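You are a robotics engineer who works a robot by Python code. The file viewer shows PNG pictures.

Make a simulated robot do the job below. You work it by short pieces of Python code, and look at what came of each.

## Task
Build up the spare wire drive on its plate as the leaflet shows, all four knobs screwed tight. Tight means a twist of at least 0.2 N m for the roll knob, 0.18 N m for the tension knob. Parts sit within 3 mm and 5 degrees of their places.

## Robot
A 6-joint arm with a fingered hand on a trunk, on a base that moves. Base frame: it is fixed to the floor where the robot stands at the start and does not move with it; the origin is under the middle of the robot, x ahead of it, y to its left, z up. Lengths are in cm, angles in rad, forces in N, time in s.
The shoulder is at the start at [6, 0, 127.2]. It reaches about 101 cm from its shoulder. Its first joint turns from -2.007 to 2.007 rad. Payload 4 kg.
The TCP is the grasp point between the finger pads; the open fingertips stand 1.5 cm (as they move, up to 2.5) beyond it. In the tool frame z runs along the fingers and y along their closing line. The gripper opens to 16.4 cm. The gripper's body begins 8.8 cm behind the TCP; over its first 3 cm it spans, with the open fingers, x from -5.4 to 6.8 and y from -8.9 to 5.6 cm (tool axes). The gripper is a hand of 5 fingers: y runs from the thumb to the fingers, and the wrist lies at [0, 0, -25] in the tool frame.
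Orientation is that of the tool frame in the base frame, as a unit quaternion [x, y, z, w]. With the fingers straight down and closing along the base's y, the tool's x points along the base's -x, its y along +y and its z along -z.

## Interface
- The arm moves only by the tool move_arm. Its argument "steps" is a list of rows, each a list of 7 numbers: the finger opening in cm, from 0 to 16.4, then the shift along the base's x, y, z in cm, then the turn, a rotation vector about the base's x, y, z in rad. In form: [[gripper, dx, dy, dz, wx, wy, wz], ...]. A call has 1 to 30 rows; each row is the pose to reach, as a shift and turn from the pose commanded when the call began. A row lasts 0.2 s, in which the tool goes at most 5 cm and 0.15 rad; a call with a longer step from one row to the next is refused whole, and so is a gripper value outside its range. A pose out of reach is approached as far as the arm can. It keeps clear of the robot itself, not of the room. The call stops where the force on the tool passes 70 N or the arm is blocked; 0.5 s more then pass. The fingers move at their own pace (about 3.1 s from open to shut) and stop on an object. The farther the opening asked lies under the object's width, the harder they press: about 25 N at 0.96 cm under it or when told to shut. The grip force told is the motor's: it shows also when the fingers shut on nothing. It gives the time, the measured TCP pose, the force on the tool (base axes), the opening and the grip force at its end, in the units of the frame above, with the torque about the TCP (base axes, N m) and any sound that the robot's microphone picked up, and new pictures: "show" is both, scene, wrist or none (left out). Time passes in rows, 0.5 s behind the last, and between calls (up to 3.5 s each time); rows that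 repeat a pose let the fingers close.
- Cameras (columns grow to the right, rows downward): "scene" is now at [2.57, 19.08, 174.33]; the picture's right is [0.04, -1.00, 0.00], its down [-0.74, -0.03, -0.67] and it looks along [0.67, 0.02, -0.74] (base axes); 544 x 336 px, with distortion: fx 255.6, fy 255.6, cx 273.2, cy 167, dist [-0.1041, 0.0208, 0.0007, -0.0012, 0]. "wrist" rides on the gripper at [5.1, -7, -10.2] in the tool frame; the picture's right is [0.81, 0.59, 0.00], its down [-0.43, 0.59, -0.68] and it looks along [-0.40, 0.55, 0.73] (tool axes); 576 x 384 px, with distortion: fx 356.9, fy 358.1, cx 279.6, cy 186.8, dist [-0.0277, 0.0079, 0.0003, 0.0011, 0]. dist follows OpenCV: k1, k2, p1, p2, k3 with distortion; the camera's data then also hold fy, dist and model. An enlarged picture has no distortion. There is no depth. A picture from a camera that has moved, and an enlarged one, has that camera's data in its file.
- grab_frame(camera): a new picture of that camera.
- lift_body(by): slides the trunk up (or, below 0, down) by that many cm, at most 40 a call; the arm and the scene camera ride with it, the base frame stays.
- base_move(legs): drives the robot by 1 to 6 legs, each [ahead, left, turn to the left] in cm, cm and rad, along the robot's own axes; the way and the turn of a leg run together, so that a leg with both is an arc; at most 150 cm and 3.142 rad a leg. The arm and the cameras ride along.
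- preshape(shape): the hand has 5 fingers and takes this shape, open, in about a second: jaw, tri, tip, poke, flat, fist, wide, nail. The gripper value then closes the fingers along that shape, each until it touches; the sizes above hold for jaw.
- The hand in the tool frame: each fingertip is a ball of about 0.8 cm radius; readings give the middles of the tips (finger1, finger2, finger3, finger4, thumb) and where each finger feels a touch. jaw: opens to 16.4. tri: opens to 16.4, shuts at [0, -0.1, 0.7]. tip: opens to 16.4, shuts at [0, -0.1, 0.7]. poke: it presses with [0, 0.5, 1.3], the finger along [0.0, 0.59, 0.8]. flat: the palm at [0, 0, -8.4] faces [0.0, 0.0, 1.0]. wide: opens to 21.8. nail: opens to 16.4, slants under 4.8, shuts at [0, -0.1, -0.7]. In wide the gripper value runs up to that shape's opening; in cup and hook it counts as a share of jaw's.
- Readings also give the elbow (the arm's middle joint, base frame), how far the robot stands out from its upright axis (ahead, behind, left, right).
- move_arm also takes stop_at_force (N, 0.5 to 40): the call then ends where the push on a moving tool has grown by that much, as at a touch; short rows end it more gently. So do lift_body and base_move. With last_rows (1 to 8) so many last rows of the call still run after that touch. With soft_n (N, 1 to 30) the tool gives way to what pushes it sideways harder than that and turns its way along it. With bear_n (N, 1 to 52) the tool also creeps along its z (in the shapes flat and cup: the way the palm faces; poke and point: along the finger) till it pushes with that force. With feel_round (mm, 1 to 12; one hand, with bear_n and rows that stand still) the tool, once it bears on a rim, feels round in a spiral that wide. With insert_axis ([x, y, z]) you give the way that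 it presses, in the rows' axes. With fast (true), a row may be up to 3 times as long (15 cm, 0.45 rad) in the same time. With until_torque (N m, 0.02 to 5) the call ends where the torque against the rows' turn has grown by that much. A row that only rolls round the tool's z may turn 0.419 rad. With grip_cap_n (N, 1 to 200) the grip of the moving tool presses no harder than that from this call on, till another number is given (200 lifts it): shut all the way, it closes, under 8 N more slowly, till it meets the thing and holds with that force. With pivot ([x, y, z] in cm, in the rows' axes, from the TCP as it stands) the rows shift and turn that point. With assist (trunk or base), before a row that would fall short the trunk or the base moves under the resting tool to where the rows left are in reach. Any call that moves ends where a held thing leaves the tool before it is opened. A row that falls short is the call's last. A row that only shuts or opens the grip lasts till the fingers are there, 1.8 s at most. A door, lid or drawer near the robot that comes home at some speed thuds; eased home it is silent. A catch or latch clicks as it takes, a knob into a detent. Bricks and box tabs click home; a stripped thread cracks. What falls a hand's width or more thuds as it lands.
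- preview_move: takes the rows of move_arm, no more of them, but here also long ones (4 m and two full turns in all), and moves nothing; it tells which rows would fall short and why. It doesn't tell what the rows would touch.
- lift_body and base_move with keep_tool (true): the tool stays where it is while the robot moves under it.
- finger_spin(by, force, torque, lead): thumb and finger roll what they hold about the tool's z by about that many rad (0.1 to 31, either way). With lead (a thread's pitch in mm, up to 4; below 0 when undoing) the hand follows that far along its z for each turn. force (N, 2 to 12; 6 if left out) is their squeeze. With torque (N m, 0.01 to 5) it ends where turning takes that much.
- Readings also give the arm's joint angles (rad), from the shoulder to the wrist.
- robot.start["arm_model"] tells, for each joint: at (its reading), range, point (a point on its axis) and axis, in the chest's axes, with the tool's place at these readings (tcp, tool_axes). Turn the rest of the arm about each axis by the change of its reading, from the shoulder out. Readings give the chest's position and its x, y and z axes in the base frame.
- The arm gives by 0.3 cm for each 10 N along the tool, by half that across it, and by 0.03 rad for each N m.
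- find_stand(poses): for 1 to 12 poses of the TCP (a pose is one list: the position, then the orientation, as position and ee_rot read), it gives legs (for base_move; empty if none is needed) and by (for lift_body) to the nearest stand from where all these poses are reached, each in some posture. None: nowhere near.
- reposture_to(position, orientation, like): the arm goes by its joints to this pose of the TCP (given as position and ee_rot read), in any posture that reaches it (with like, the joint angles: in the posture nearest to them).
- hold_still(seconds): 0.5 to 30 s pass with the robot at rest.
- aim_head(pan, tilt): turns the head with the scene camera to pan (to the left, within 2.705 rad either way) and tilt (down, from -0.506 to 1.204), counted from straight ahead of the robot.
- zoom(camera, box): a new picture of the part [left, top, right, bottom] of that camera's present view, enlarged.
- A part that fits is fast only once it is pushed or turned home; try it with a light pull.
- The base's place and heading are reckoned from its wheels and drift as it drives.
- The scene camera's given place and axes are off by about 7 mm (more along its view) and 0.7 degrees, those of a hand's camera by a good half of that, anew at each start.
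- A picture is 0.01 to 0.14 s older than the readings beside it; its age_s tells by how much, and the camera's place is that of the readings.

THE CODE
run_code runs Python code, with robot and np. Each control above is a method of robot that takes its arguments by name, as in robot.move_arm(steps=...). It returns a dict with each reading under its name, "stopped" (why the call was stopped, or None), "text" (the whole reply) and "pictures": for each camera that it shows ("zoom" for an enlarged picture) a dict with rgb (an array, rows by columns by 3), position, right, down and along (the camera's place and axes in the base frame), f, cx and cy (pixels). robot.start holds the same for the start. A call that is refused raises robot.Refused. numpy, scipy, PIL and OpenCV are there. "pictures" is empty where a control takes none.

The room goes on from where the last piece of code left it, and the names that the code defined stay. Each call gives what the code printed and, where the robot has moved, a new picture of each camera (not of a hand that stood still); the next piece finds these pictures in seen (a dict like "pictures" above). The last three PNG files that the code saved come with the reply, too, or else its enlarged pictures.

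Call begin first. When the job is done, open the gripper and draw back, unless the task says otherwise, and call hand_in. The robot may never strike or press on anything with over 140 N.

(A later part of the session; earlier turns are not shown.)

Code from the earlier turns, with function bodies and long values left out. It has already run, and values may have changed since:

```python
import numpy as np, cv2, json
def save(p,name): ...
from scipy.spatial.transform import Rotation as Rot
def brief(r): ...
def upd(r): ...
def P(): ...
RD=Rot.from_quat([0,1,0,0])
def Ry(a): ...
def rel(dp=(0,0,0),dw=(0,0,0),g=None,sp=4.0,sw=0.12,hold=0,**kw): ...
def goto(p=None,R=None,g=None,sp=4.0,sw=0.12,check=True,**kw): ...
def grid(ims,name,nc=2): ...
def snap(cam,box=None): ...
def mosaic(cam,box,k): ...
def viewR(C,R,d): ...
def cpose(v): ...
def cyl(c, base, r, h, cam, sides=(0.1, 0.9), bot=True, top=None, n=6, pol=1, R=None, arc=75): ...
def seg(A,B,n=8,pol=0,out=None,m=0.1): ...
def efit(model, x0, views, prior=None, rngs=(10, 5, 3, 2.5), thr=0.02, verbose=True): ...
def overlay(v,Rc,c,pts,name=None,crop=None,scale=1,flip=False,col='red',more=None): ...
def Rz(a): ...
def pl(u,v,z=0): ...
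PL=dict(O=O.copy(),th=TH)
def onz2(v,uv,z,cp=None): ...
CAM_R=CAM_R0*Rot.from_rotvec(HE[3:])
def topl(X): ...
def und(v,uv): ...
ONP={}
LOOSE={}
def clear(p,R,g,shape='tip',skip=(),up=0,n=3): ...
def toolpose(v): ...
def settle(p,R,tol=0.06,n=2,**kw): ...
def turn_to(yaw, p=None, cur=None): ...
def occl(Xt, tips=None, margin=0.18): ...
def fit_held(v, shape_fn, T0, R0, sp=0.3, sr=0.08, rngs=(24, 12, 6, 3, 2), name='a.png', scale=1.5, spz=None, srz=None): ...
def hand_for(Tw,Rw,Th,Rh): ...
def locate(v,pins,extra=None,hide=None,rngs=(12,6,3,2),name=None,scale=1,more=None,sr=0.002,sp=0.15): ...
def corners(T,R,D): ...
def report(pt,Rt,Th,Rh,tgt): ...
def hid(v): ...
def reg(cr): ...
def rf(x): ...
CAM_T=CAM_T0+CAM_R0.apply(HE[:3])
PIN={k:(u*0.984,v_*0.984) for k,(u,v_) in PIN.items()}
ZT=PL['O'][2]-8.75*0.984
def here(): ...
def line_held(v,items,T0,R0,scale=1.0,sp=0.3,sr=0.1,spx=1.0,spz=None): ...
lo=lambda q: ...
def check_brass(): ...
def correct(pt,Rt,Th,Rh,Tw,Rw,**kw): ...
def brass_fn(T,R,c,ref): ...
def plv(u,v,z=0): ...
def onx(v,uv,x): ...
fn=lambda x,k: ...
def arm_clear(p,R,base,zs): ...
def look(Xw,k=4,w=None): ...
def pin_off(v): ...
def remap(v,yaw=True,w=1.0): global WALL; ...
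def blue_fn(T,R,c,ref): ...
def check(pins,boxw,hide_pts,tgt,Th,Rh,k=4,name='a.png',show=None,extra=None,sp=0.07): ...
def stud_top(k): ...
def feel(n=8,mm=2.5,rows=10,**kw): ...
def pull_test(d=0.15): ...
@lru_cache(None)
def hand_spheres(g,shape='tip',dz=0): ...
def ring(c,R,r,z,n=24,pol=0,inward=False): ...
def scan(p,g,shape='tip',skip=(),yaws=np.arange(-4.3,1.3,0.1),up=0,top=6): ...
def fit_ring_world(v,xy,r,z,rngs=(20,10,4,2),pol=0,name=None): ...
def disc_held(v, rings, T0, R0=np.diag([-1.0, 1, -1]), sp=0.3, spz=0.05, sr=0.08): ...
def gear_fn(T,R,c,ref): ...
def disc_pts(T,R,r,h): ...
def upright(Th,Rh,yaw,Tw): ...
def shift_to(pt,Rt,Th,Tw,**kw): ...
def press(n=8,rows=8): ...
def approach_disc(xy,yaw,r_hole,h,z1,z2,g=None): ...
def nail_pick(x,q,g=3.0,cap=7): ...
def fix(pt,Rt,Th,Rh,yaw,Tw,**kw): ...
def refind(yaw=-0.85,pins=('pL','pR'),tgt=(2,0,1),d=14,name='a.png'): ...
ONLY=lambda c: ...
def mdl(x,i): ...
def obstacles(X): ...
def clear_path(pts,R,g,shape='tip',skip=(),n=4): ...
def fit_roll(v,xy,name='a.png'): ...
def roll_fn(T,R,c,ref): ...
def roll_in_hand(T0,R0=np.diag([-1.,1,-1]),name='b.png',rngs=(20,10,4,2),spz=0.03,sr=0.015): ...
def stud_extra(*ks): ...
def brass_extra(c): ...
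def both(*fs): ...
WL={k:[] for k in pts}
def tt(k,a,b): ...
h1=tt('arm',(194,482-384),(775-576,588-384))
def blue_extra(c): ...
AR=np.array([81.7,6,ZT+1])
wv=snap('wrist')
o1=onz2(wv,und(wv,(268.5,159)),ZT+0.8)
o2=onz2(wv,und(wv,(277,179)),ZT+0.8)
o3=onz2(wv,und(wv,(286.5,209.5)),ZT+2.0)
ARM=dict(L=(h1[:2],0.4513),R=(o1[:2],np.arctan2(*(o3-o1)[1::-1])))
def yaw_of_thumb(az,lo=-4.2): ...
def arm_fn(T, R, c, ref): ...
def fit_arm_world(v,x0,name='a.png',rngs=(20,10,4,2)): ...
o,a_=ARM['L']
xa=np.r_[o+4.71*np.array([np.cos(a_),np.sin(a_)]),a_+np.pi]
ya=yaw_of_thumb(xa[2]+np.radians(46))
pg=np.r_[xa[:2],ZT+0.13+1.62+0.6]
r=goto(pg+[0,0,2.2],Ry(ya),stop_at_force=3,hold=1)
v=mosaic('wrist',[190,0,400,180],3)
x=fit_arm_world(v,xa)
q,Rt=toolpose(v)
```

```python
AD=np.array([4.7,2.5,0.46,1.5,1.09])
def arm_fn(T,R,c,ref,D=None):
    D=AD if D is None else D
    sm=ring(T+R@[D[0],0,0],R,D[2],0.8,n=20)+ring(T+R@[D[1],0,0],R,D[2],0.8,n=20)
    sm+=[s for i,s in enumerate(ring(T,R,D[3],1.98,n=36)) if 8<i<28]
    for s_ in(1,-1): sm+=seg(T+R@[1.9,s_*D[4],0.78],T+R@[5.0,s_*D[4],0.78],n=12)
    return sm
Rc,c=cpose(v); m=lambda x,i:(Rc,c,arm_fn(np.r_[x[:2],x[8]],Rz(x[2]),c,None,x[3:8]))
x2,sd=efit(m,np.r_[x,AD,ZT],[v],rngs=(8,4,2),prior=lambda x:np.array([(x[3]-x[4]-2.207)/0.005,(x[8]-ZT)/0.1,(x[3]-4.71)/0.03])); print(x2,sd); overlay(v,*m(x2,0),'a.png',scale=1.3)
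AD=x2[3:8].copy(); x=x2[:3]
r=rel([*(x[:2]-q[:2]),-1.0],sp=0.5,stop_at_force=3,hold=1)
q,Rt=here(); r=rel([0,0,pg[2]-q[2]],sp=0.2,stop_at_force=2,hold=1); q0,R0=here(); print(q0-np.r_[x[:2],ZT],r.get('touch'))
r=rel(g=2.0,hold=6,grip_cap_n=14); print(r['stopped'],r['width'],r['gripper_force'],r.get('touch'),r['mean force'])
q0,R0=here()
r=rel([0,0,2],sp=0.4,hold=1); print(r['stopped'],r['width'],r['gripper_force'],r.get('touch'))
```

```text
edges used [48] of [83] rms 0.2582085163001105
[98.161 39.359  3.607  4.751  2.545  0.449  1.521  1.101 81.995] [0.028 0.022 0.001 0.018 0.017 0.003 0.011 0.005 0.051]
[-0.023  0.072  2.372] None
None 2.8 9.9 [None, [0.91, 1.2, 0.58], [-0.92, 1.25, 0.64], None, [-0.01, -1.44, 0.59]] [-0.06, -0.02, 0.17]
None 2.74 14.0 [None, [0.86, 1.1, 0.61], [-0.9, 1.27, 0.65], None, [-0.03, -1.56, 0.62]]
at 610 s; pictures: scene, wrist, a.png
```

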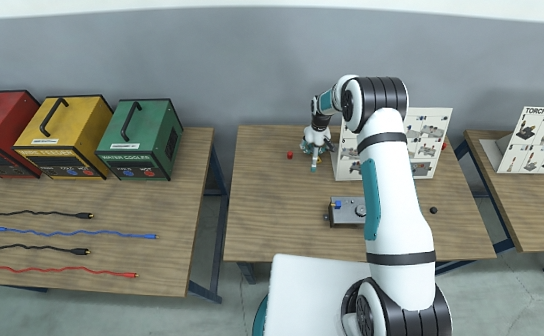

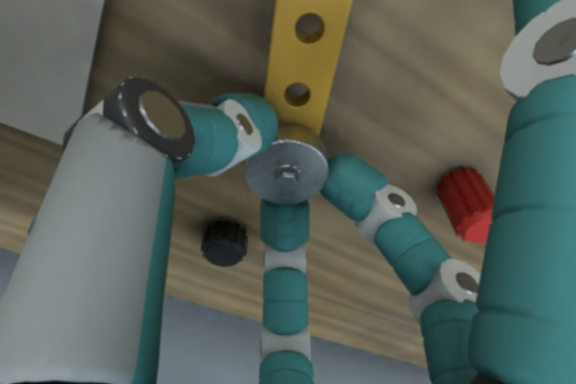

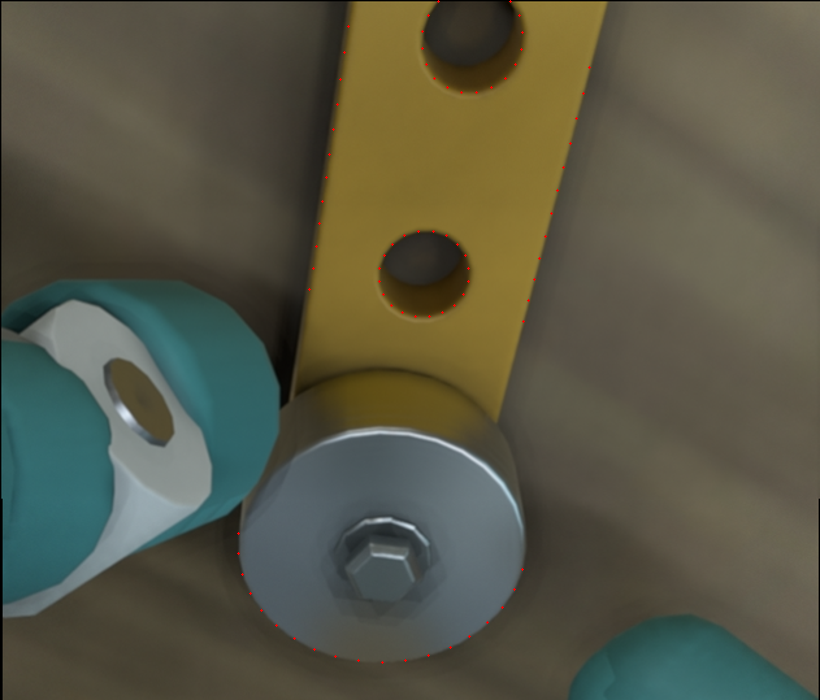

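```python
AD=np.array([4.71,2.505,0.445,1.505,1.09])
for k in('armL1','armL2','armL3'): LOOSE.pop(k)
T0=R0.inv().apply(np.r_[q0[:2],ZT+0.05]-q0); Rh0=R0.inv().as_matrix()@Rz(x[2])
r=rel([-1,2,8],sp=1.5); r=goto([84,42,104],sp=2.5)
def arm_in_hand(T0,R0,name='b.png',rngs=(20,10,4,2),spz=0.06,sr=0.05,box_=(235,0,370,210)):
    vh=mosaic('wrist',list(box_),3.5); Th,Rh=fit_held(vh,arm_fn,T0,R0,sp=0.2,spz=spz,sr=sr,rngs=rngs,name=name,scale=1); return Th,Rh,vh
Th,Rh,vh=arm_in_hand(T0,Rh0); print(Th,Rh[:,2])
RwL=Rz(PL['th']+np.pi/2); TwL=lambda z: pl(3.452,7.414-4.71,z)
p,R=hand_for(TwL(3.0),RwL,Th,Rh); yw=(R*RD.inv()).as_rotvec(); print(p,yw)
r=turn_to(yw[2],p+[0,0,8]); r=goto(p+[0,0,2],R,sp=2); r=goto(p,R,sp=1,hold=1); print(r['touch'])
Th,Rh,vh=arm_in_hand(Th,Rh,rngs=(10,4,2),spz=0.03,sr=0.02); print(Th,Rh[:,2])
```

```text
edges used [44] of [81] rms 0.4428649283864629
held dx [ 0.009  0.01  -0.137 -0.018 -0.014 -0.022] sd [0.008 0.022 0.016 0.018 0.012 0.002]
[0.01  0.002 2.175] [ 0.014 -0.015 -1.   ]
[73.212 23.447 95.671] [ 0.008  0.024 -2.292]
[None, [0.91, 1.25, 0.61], [-0.85, 1.16, 0.58], None, [0.02, -1.44, 0.55]]
edges used [34] of [83] rms 0.3368007861850814
held dx [ 0.01  -0.017  0.003  0.014 -0.002 -0.001] sd [0.012 0.018 0.015 0.008 0.005 0.002]
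[ 0.02  -0.014  2.178] [ 0.016 -0.    -1.   ]
at 620 s; pictures: scene, wrist, b.png
```

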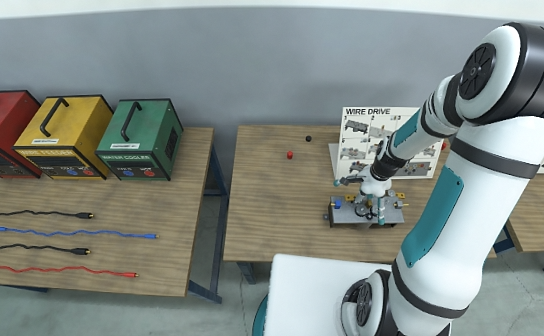

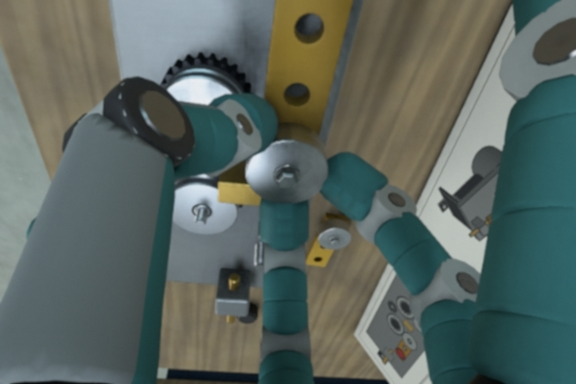

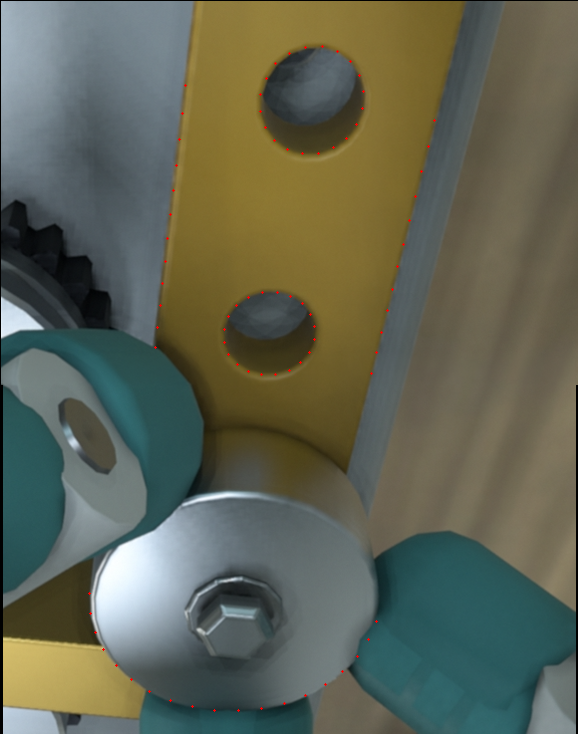

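```python
def roll_extra(*ks): return lambda c: sum([cyl(None,pl(*PIN[k],0.8),1.775,1.17,c,sides=None,bot=False,top='far',n=12,pol=0,arc=85) for k in ks],[])
def arm_pts(T,R): return np.array([T+R@[a,b,z] for a in(-1.5,5.8) for b in(-1.15,1.15) for z in(0,0.8)]+[s[0] for s in ring(T,R,1.55,2.0,n=12)])
pt,Rt,v=check([],[155,30,275,250],arm_pts(Th,Rh),[3.452,2.704],Th,Rh,k=4,extra=both(stud_extra('shR'),roll_extra('shR'),brass_extra),sp=0.06)
r=correct(pt,Rt,Th,Rh,TwL(1.95),RwL,sp=0.3,stop_at_force=2.5)
def arm_look(stud,piv,name='b.png'):
    v=mosaic('wrist',[255,0,351,128],6); pt,Rt=toolpose(v); Rc,c=cpose(v)
    overlay(v,Rc,c,ring(pl(*PIN[stud]),np.eye(3),0.305,1.73)+ring(pl(*PIN[piv]),np.eye(3),0.28,1.25),name,scale=1.2,col='lime',more=[(ring(pt+Rt.apply(Th+Rh@[AD[0],0,0]),Rt.as_matrix()@Rh,0.43,0)+ring(pt+Rt.apply(Th+Rh@[AD[1],0,0]),Rt.as_matrix()@Rh,0.43,0),'red')])
    report(pt,Rt,Th,Rh,[3.452,np.sign(PIN[stud][1])*2.704]); return v
v=arm_look('sL','pL')
```

```text
edges used [22] of [42] rms 0.4348970798980636
locate dx [ 0.008 -0.053  0.078 -0.001 -0.001  0.001] sd [0.007 0.037 0.041 0.002 0.002 0.002]
part at (plate axes) [3.53  2.742 3.021] off [0.078 0.038] rot [ 0.019 -0.002  1.568]
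part at (plate axes) [3.296 2.604 1.968] off [-0.156 -0.1  ] rot [ 0.002 -0.001  1.567]
at 621 s; pictures: scene, wrist, a.png, b.png
```

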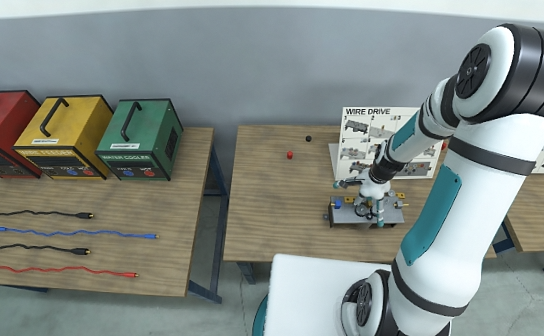

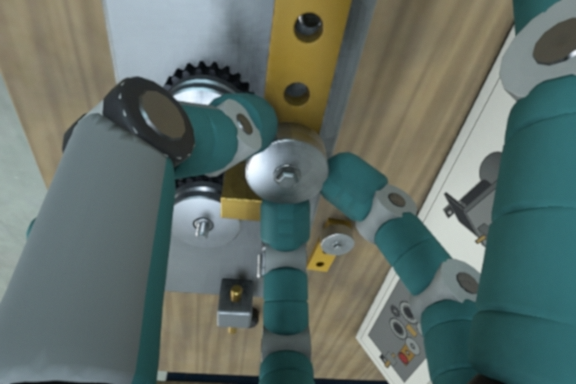

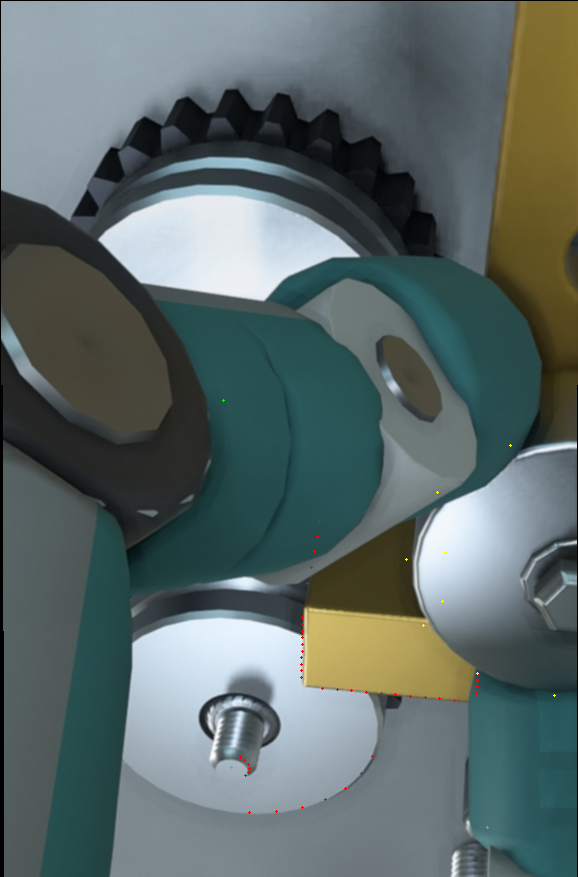

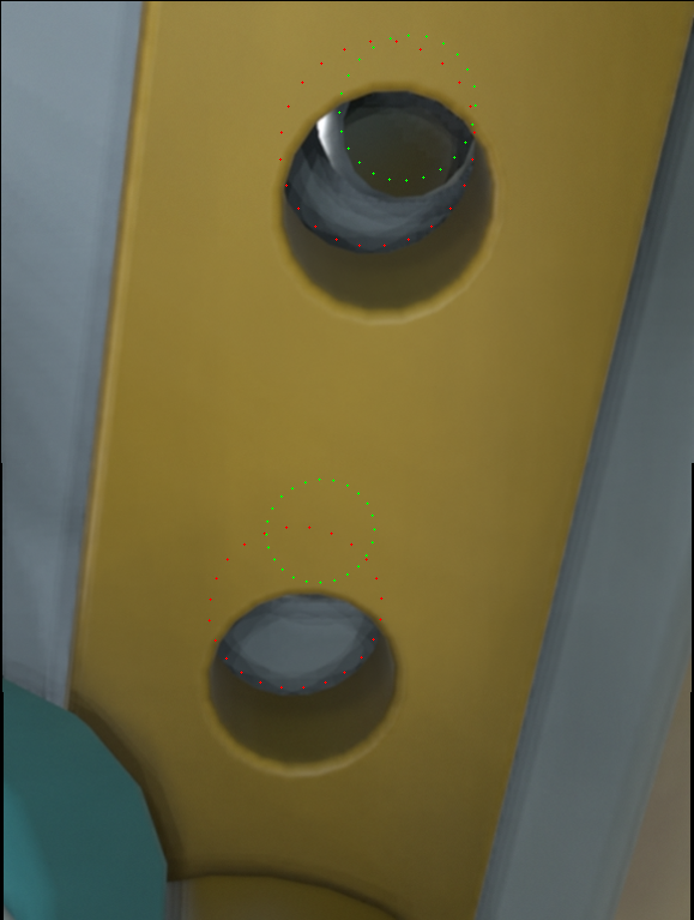

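```python
r=rel(plv(0.14,0.055,-0.12),hold=1,stop_at_force=2.5)
v=arm_look('sL','pL')
```

```text
part at (plate axes) [3.549 2.735 1.785] off [0.097 0.031] rot [ 0.004 -0.     1.566]
at 622 s; pictures: scene, wrist, b.png
```

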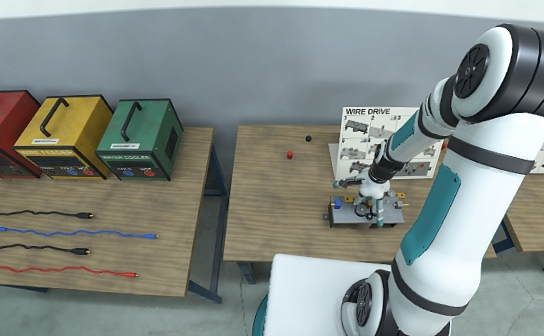

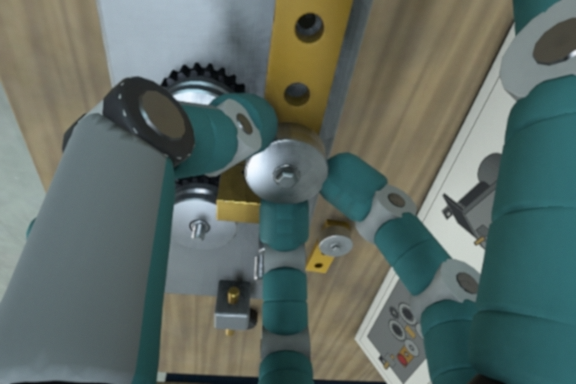

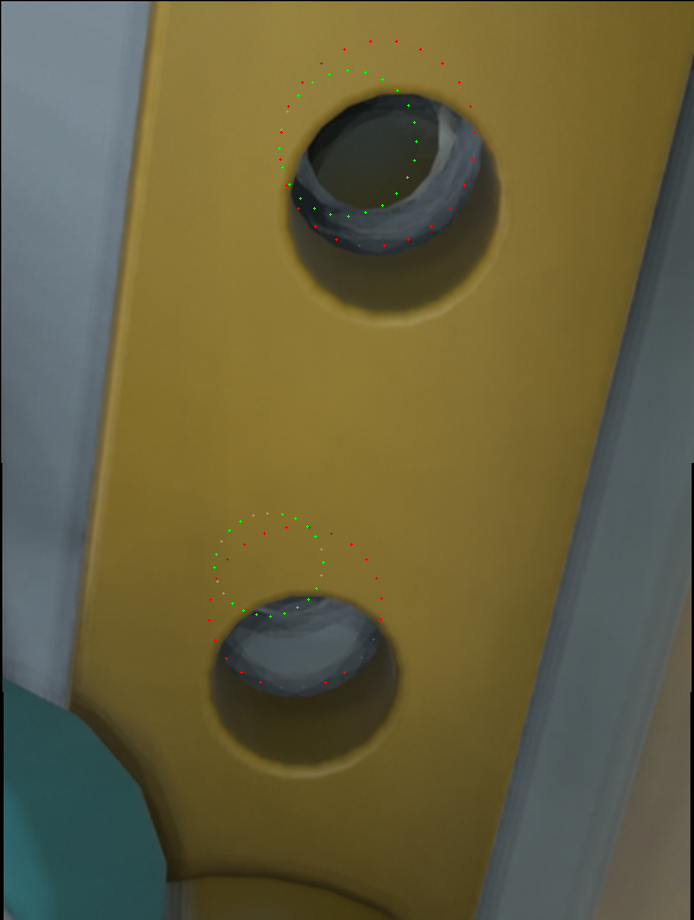

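```python
r=rel(plv(-0.045,0.03,0),hold=1)
r=rel([0,0,-0.9],sp=0.06,stop_at_force=2.5); print(r.get('touch'),r.get('heard'),r['wrist_torque'])
v=arm_look('sL','pL')
```

```text
[None, [0.94, 1.2, 0.64], [-0.94, 1.16, 0.62], None, [0.08, -1.45, 0.6]] None [0.01, 0.0, 0.0]
part at (plate axes) [3.566 2.763 0.825] off [0.114 0.059] rot [ 0.007 -0.002  1.566]
at 626 s; pictures: scene, wrist, b.png
```

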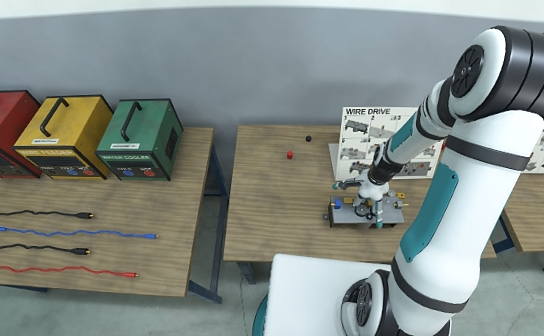

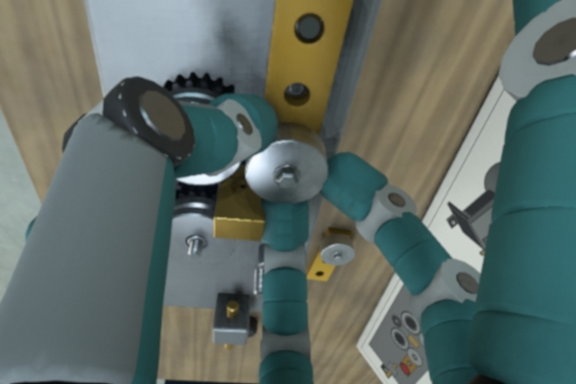

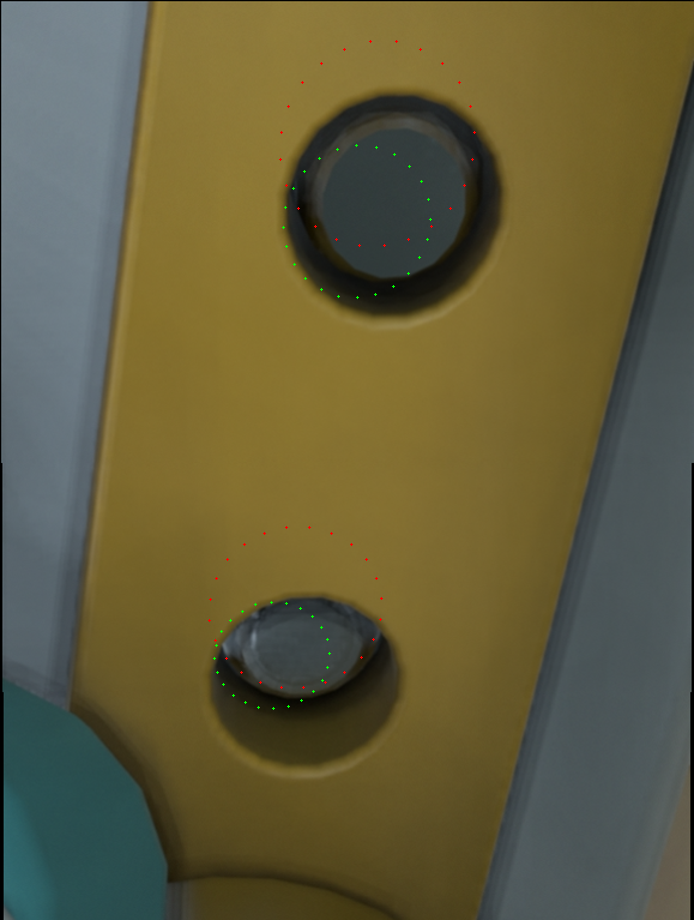

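```python
r=rel([0,0,-1.15],sp=0.06,stop_at_force=2.5); print(r.get('touch'),r.get('heard'),r['wrist_torque'],r['force']); q,Rt=here(); print(topl(q+Rt.apply(Th)))
save(mosaic('wrist',[160,0,380,260],3),'a.png')
```

```text
STOPPED stopped in row 8: the force on the tool changed by as much as was asked; the commanded pose now lies on the row's line, as far along as the tool got
[None, [0.9, 1.21, 0.58], [-0.88, 1.23, 0.57], None, [-0.13, -1.46, 0.61]] None [0.06, 0.04, 0.01] [1.1, 1.5, 0.4]
[3.517 2.677 0.691]
at 628 s; pictures: scene, wrist, a.png
```

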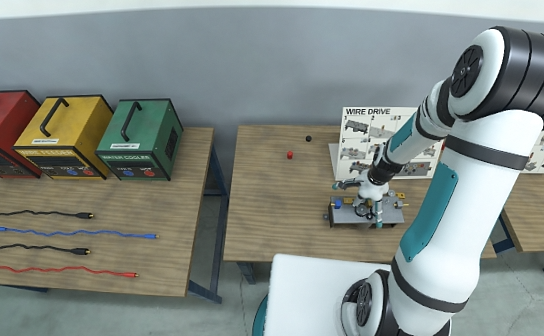

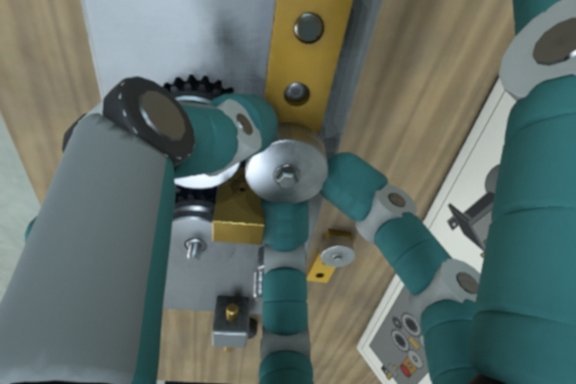

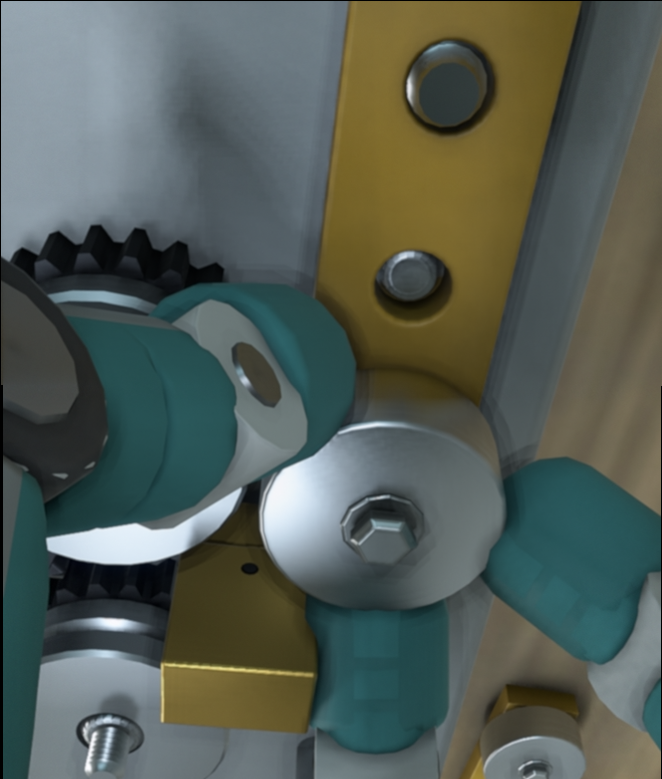

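```python
r=rel([0,0,0.05],g=3.5,hold=4); print(r['width'],r.get('touch'),r.get('heard'),r['mean force'])
r=rel([0,0,2.0],sp=0.4,hold=1,stop_at_force=4); print(r.get('heard'),r.get('touch'))
v=mosaic('wrist',[190,0,400,200],3); pt,Rt=toolpose(v); Rc,c=cpose(v)
overlay(v,Rc,c,arm_fn(TwL(0),RwL,c,None),'a.png',scale=1.3);
```

```text
3.42 [None, None, [-1.98, 1.4, 0.59], None, [-0.52, -2.23, 0.93]] None [1.21, 1.02, 0.99]
None None
at 632 s; pictures: scene, wrist, a.png
```

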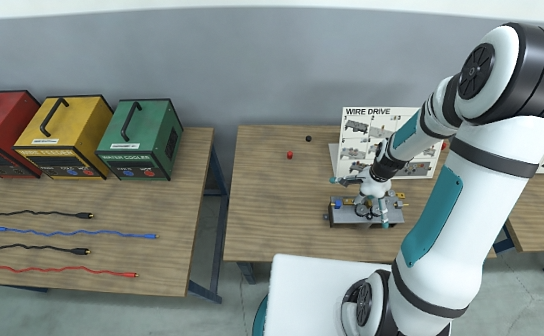

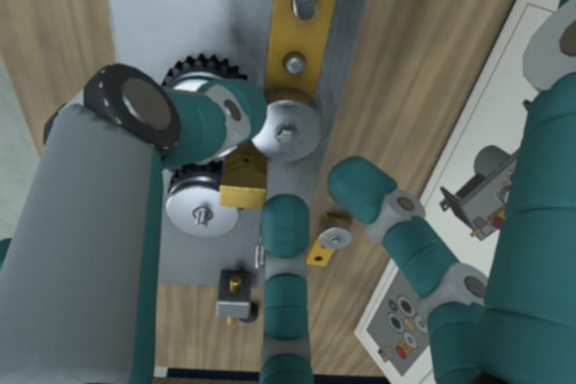

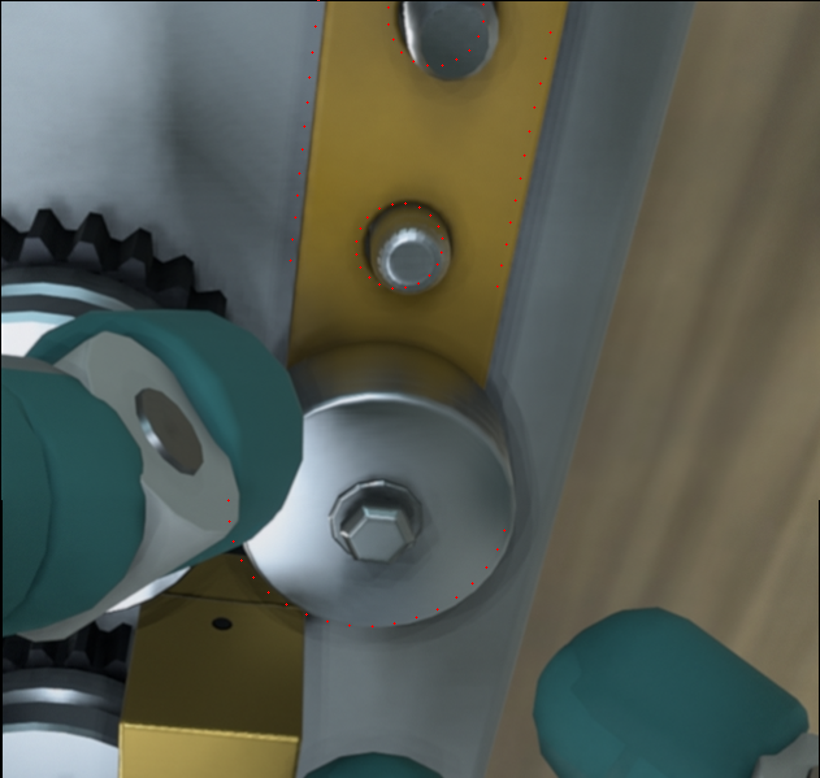

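```python
ONP['rollerL']=('cyl',3.452,2.704,0.8,1.5,1.2); ONP['boltL']=('cyl',3.452,2.704,2.0,0.4,0.42); ONP['barL']=('box',3.452,4.95,0,2.2,7.1,0.8)
print(clear(pl(3.452,2.704,3.5),Ry(-2.15),0.9,skip=('rollerL',),up=2))
r=goto(pl(3.452,2.704,5.2),Ry(-2.15),g=0.9,hold=3)
r=rel([0,0,-1.9],sp=0.15,stop_at_force=3); q,Rt=here(); print(topl(q),r.get('touch'),r.get('heard'))
r=press(9,6)
r=rel([0,0,3],sp=1); r=rel([-1,0,6],sp=2)
o,a_=ARM['R']; cR=np.r_[o+4.71*np.array([np.cos(a_),np.sin(a_)]),ZT+1.72]
res_=[]
for sh in('tip','jaw'):
  for y in np.arange(-4.2,0.9,0.15):
    for t,az in [(0,0)]+[(t,az) for t in(0.1,0.2) for az in np.radians([0,-45,-90])]:
        R=Rot.from_rotvec(t*np.array([-np.sin(az),np.cos(az),0]))*Ry(y); c=clear(cR-R.apply([0,0,0.7]),R,3.8,sh,skip=('table',),n=2); res_.append((c[0][0],sh,round(y,2),t,round(np.degrees(az)),c))
for t in(0,0.1,0.2):
    for sh in('tip','jaw'):
        for z in sorted([q for q in res_ if q[3]==t and q[1]==sh],reverse=True)[:3]: print(z)
```

```text
[(0.13, 'boltL', 'f2'), (0.26, 'brass', 'f3'), (0.32, 'rollL', 'th')]
STOPPED stopped in row 13: the force on the tool changed by as much as was asked; the commanded pose now lies on the row's line, as far along as the tool got
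[3.483 2.959 3.623] None None
{'stopped': None, 'heard': None, 'mean force': [-0.18, 0.64, 8.29], 'force': [-1.6, 1.2, 10.8], 'touch': [None, [0.53, 0.74, 1.54], [-0.67, 0.79, 1.53], None, [-0.26, -1.41, 1.67]]} [3.471 2.876 3.494]
(0.16, 'tip', np.float64(-2.4), 0, 0, [(0.16, 'plate', 'th'), (0.19, 'legs', 'th')])
(-0.02, 'tip', np.float64(-1.5), 0, 0, [(-0.02, 'plate', 'th'), (0.37, 'legs', 'th')])
(-0.38, 'tip', np.float64(-2.55), 0, 0, [(-0.38, 'leaflet', 'f1'), (-0.28, 'prop', 'f1')])
(0.83, 'jaw', np.float64(-2.55), 0, 0, [(0.83, 'plate', 'th'), (0.9, 'legs', 'th')])
(0.66, 'jaw', np.float64(0.0), 0, 0, [(0.66, 'plate', 'f2'), (0.72, 'legs', 'f2')])
(0.57, 'jaw', np.float64(-3.75), 0, 0, [(0.57, 'plate', 'f4'), (0.63, 'legs', 'f4')])
(0.48, 'tip', np.float64(-1.5), 0.1, -90, [(0.48, 'legs', 'f1'), (0.55, 'plate', 'th')])
(0.44, 'tip', np.float64(-2.4), 0.1, -45, [(0.44, 'plate', 'th'), (0.52, 'legs', 'th')])
(0.42, 'tip', np.float64(-1.5), 0.1, -45, [(0.42, 'plate', 'th'), (0.65, 'legs', 'f1')])
(1.17, 'jaw', np.float64(0.0), 0.1, 0, [(1.17, 'plate', 'f2'), (1.21, 'legs', 'f2')])
(1.17, 'jaw', np.float64(-3.9), 0.1, -90, [(1.17, 'plate', 'f3'), (1.26, 'legs', 'f3')])
(1.12, 'jaw', np.float64(-2.55), 0.1, 0, [(1.12, 'plate', 'f4'), (1.39, 'legs', 'th')])
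(0.81, 'tip', np.float64(-1.5), 0.2, -45, [(0.81, 'plate', 'th'), (0.86, 'legs', 'f1')])
(0.68, 'tip', np.float64(-2.4), 0.2, -45, [(0.68, 'plate', 'th'), (0.85, 'leaflet', 'f1')])
(0.58, 'tip', np.float64(-2.55), 0.2, -90, [(0.58, 'leaflet', 'f1'), (0.64, 'plate', 'th')])
(1.59, 'jaw', np.float64(-1.35), 0.2, -45, [(1.59, 'legs', 'th'), (1.66, 'plate', 'th')])
(1.43, 'jaw', np.float64(0.0), 0.2, 0, [(1.43, 'plate', 'f1'), (1.73, 'legs', 'f2')])
(1.39, 'jaw', np.float64(-2.55), 0.2, -45, [(1.39, 'plate', 'th'), (1.58, 'legs', 'th')])
at 641 s; pictures: scene, wrist
```

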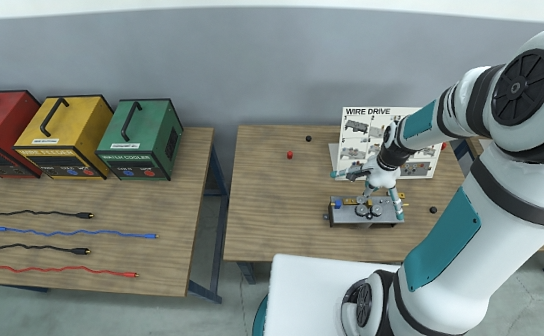

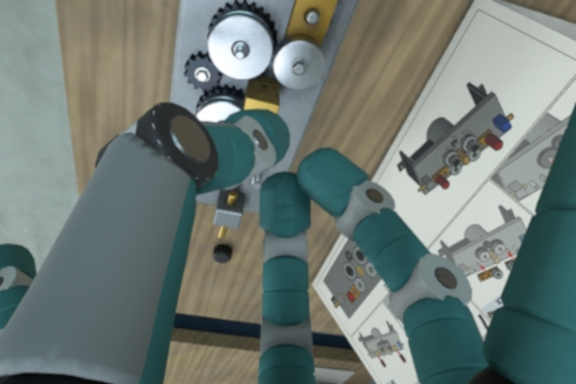

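```python
r=goto([72,12,110],Ry(-1.0)); r=upd(robot.preshape(shape='jaw')); r=rel(g=4.0,hold=8)
Rg=Rot.from_rotvec([0,0.05,0])*Ry(0.0); pg=np.r_[cR[:2],ZT+1.86]-Rg.apply([0,0,0.7])
path=[pg+[0,-6,16],pg+[0,-6,2.2],pg+[0,0,2.0],pg]; print(clear_path(path,Rg,4.0,'jaw',skip=('table',)))
r=goto(path[0],Rg); r=goto(path[1],Rg,sp=2,stop_at_force=5); r=goto(path[2],Rg,stop_at_force=3,hold=1); print(r.get('touch'))
xa=np.r_[cR[:2],a_+np.pi]
v=mosaic('wrist',[170,0,380,180],3); x=fit_arm_world(v,xa); q,Rt=toolpose(v); print(x,x-xa,x[:2]-q[:2],q[2]-ZT)
```

```text
[(0.45, 'plate', 'f2'), (0.75, 'legs', 'f2'), (1.96, 'tube', 'f1'), (2.59, 'outlet', 'f1')]
None
edges used [26] of [63] rms 0.33393537421138797
[81.808  7.779  4.68 ] [ 0.235 -0.119 -0.022] [0.235 0.016] 4.9217589664995245
at 660 s; pictures: scene, wrist, a.png
```

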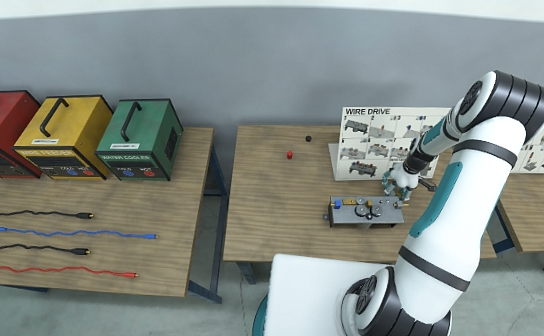

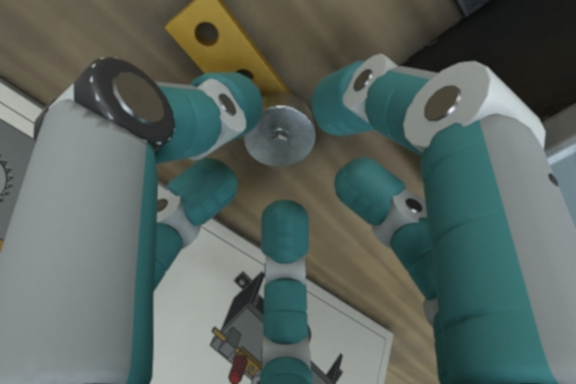

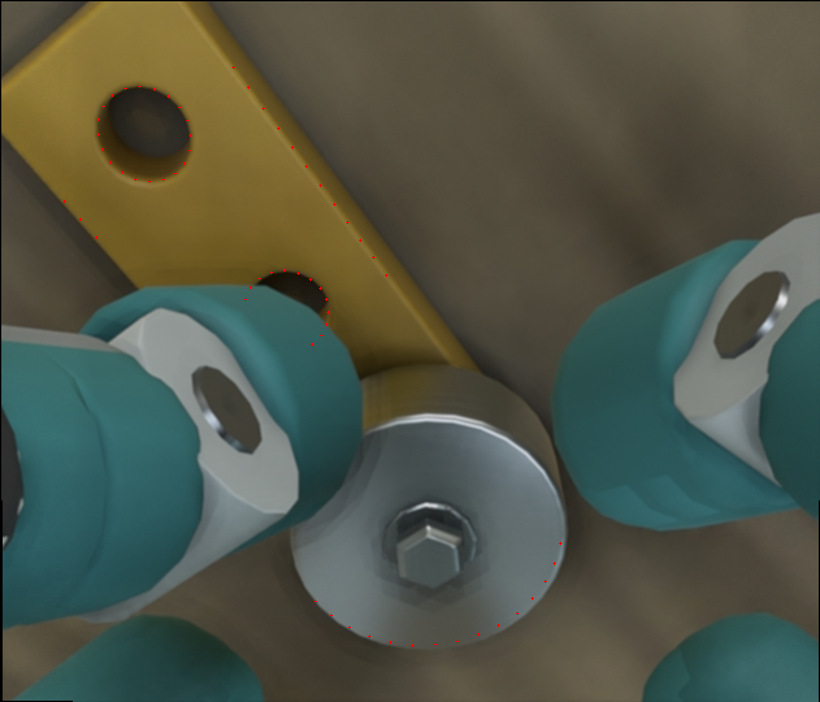

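```python
r=rel([x[0]-q[0]+0.04,x[1]-q[1],-1.2],sp=0.5,stop_at_force=3,hold=1)
q,Rt=here(); r=rel([0,0,pg[2]-q[2]],sp=0.1,stop_at_force=2,hold=1); q0,R0=here(); print(q0-np.r_[x[:2],ZT],r.get('touch'))
r=rel(g=2.0,hold=6,grip_cap_n=12); print(r['stopped'],r['width'],r['gripper_force'],r.get('touch'),r['mean force'])
q0,R0=here()
r=rel([0.2,-0.5,1.5],sp=0.4,hold=1,stop_at_force=5); print(r['stopped'],r['width'],r['gripper_force'],r.get('touch'))
r=rel([0,-5,1],sp=1.5,stop_at_force=5); print(r.get('touch'))
```

```text
[0.029 0.07  2.581] None
None 2.81 8.0 [[1.5, -0.4, 0.55], [0.91, 1.2, 0.66], [-0.83, 1.09, 0.68], [-1.35, -0.47, 0.55], [0.07, -1.51, 0.65]] [0.15, -0.06, 0.12]
None 2.79 11.9 [[1.48, -0.47, 0.61], [0.91, 1.24, 0.63], [-0.89, 1.18, 0.62], [-1.35, -0.44, 0.66], [0.16, -1.46, 0.61]]
[[1.53, -0.37, 0.59], [0.81, 1.32, 0.65], [-0.81, 1.14, 0.59], [-1.33, -0.59, 0.65], [0.09, -1.49, 0.62]]
at 670 s; pictures: scene, wrist
```

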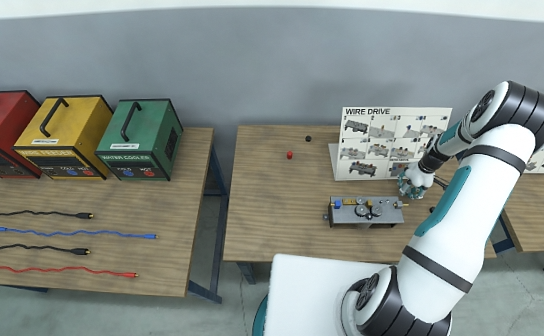

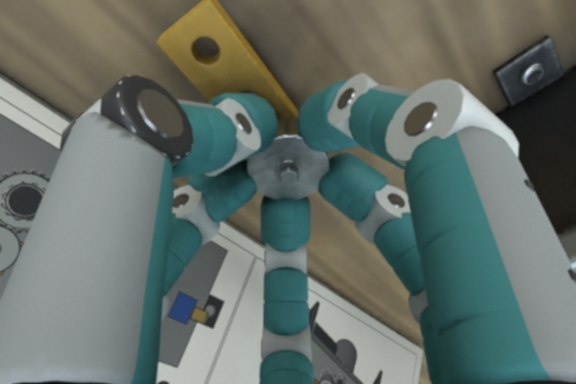

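```python
r=goto([79,0,103],sp=2.5); r=goto([76,25,104],sp=3); r=goto([78,52,100],sp=3); r=goto([78,52,ZT+3.6],Rg,sp=2)
r=rel([0,0,-1.5],sp=0.1,stop_at_force=2.5); q1,R1=here(); print(q1[2]-ZT)
r=rel(g=4.2,hold=4); r=rel([0,0,4],sp=1); r=rel([0,0,4],sp=2)
r=upd(robot.preshape(shape='tip')); r=rel(g=4.2,hold=8)
xa=np.r_[q1[:2]+(x[:2]-q0[:2]),x[2]]
ya=yaw_of_thumb(xa[2]-np.radians(46)); print(ya)
r=goto(np.r_[xa[:2],ZT+4.6],Ry(ya+1.3),sp=2,hold=1)
v=mosaic('wrist',[190,0,400,180],3); x=fit_arm_world(v,xa,rngs=(30,15,8,4,2)); q,Rt=toolpose(v); print(x,x-xa,x[:2]-q[:2],q[2]-ZT)
```

```text
STOPPED stopped in row 14: the force on the tool changed by as much as was asked; the commanded pose now lies on the row's line, as far along as the tool got
2.453538303739137
-0.8349615013578289
edges used [29] of [83] rms 0.5006786936279906
[78.149 52.042  4.664] [-0.042  0.009 -0.016] [-0.06  -0.022] 4.778724785769967
at 693 s; pictures: scene, wrist, a.png
```

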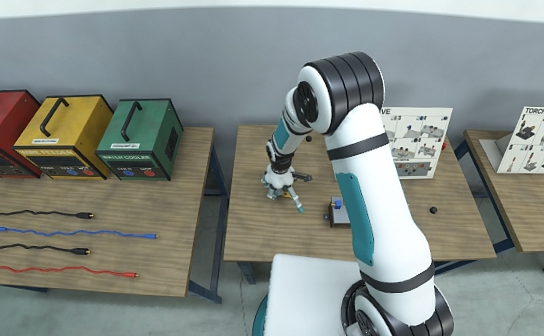

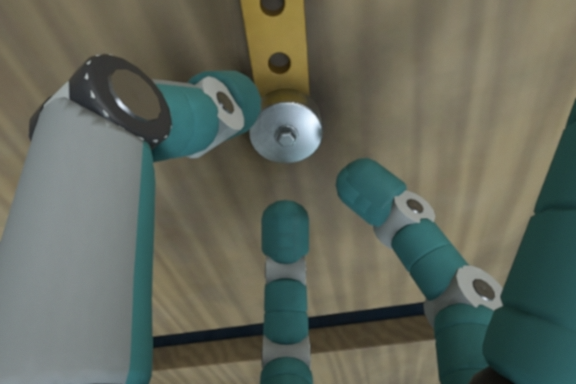

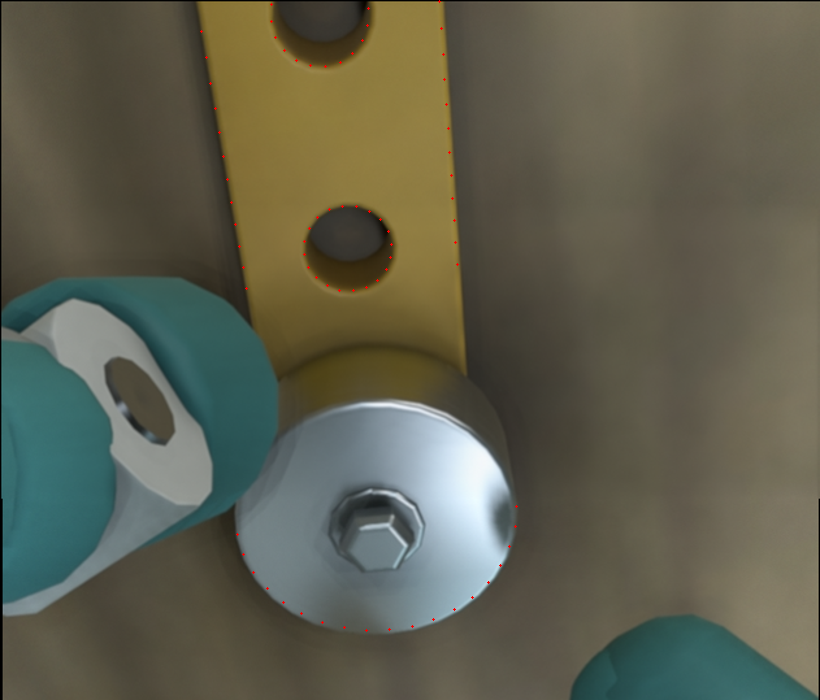

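```python
ya=yaw_of_thumb(x[2]-np.radians(48))
r=goto(np.r_[x[:2],ZT+4.0],Ry(ya),hold=1); q,Rt=settle(np.r_[x[:2],ZT+3.5],Ry(ya),n=1)
r=rel([*(x[:2]-q[:2]),ZT+2.37-q[2]],sp=0.2,stop_at_force=2,hold=1); q0,R0=here(); print(q0-np.r_[x[:2],ZT],r.get('touch'))
r=rel(g=2.0,hold=7,grip_cap_n=14); print(r['stopped'],r['width'],r['gripper_force'],r.get('touch'),r['mean force'])
q0,R0=here()
r=rel([0,0,2],sp=0.4,hold=1); print(r['stopped'],r['width'],r['gripper_force'],r.get('touch'))
T0=np.array([0,0,q0[2]-ZT-0.15]); Rh0=R0.inv().as_matrix()@Rz(x[2])
vh=mosaic('wrist',[110,70,340,230],4); overlay(vh,CAM_R.as_matrix(),CAM_T,arm_fn(T0,Rh0,None,None),'a.png',scale=1.2);
```

```text
at [78.166 52.078 85.439] err [0.017 0.037 0.052] [ 0.001  0.004 -0.006]
[-0.086  0.006  2.392] None
None 2.61 13.8 [None, [0.89, 1.16, 0.57], [-0.86, 1.19, 0.62], None, [-0.01, -1.49, 0.62]] [-0.06, -0.06, 0.01]
None 2.68 14.1 [None, [0.76, 1.19, 0.62], [-0.9, 1.14, 0.62], None, [0.07, -1.44, 0.65]]
at 702 s; pictures: scene, wrist, a.png
```

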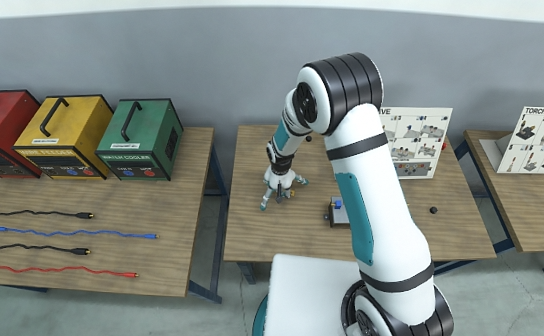

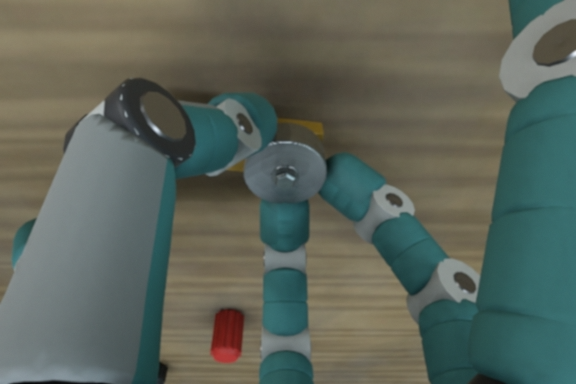

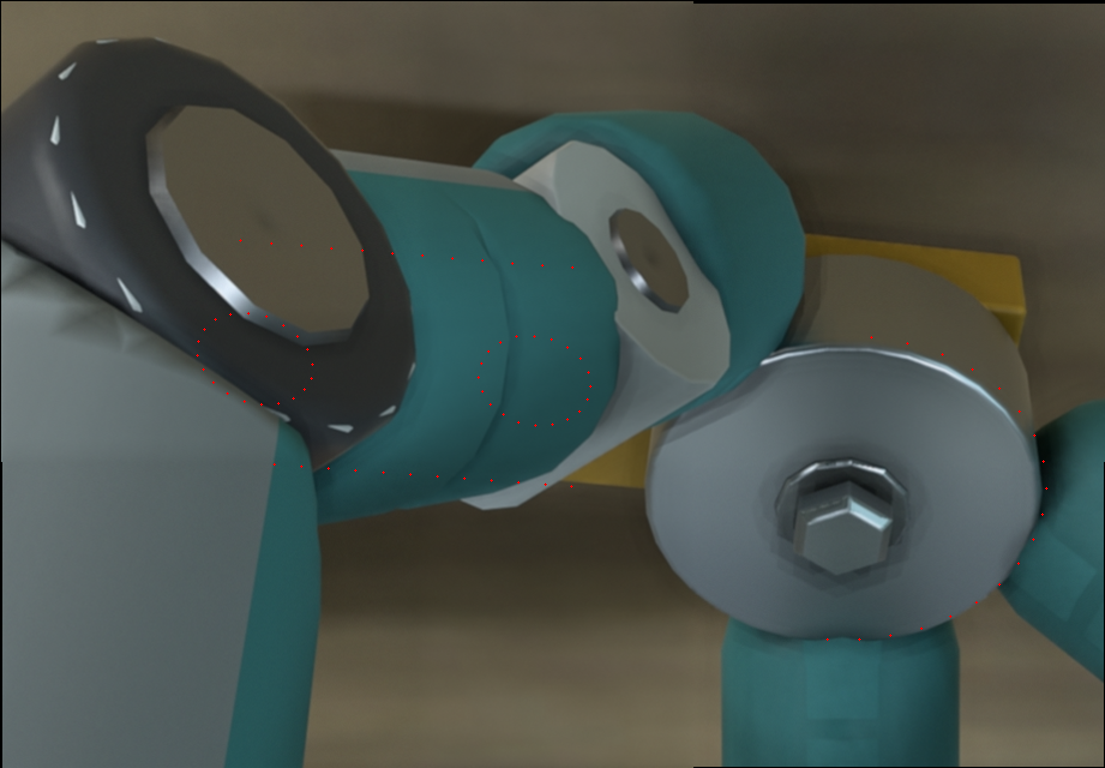

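```python
def armR_fn(T,R,c,sn):
    sm=seg(T+R@[-1.2,sn*1.085,0.015],T+R@[0.25,sn*1.085,0.015],n=14,m=0)+seg(T+R@[1.66,-sn*1.085,0.785],T+R@[2.0,-sn*1.085,0.785],n=8,m=0)
    rg=ring(T,R,1.49,1.985,n=72); d=R.T@(c-T); a0=np.arctan2(d[1],d[0])
    for i,s in enumerate(rg):
        da=(i*2*np.pi/72-a0+np.pi)%(2*np.pi)-np.pi
        if abs(da)>np.radians(95): sm.append(s)
    return sm
def armR_in_hand(T0,R0,rngs=(12,6,3,2),spz=0.04,sr=0.012,srz=0.03):
    vh=mosaic('wrist',[215,105,340,215],5); Rc=CAM_R.as_matrix(); sn=np.sign((R0.T@(CAM_T-T0))[1]); c0=CAM_T
    n0=armR_fn(np.zeros(3),np.eye(3),R0.T@(CAM_T-T0),sn)
    def pose(x): return T0+x[:3],Rot.from_rotvec(x[3:]).as_matrix()@R0
    def m(x,i):
        T,R=pose(x); return Rc,CAM_T,[(T+R@a,R@b,R@c_,p_) for a,b,c_,p_ in n0]
    x,sd=efit(m,np.zeros(6),[vh],prior=lambda x:x/[.2,.2,spz,sr,sr,srz],rngs=rngs,thr=0.012); print('held dx',x,sd); overlay(vh,*m(x,0),'b.png',scale=1.3); return pose(x)
Th,Rh=armR_in_hand(T0,Rh0)
RwR=Rz(PL['th']-np.pi/2); TwR=lambda z: pl(3.452,-7.414+4.71,z)
p,R=hand_for(TwR(4.2),RwR,Th,Rh); print(p,(R*RD.inv()).as_rotvec(),clear(hand_for(TwR(0.9),RwR,Th,Rh)[0]-[0,0,0.13],R,3.0,up=4,n=5))
r=goto([78,50,104],sp=3); r=goto(p+[0,0,8],R,sp=3); r=goto(p+[0,0,2],R,sp=2); r=goto(p,R,sp=1,hold=1); print(r['touch'])
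Th,Rh=armR_in_hand(Th,Rh,spz=0.02,sr=0.008,srz=0.02)
```

```text
edges used [36] of [56] rms 0.44982586712503253
held dx [ 0.038 -0.078 -0.111  0.005  0.017  0.022] [0.007 0.009 0.009 0.008 0.006 0.006]
[73.726 18.155 96.798] [-0.001 -0.016 -0.736] [(-0.19, 'rollR', 'th'), (0.26, 'brass', 'f2'), (0.45, 'rollerL', 'f2'), (0.59, 'gearR', 'th'), (0.92, 'boltL', 'f2')]
[None, [0.79, 1.23, 0.59], [-0.89, 1.19, 0.56], None, [-0.02, -1.52, 0.62]]
edges used [31] of [56] rms 0.39568690143853397
held dx [-0.007  0.028  0.023  0.001  0.006 -0.004] [0.006 0.008 0.009 0.007 0.005 0.005]
at 708 s; pictures: scene, wrist, b.png
```

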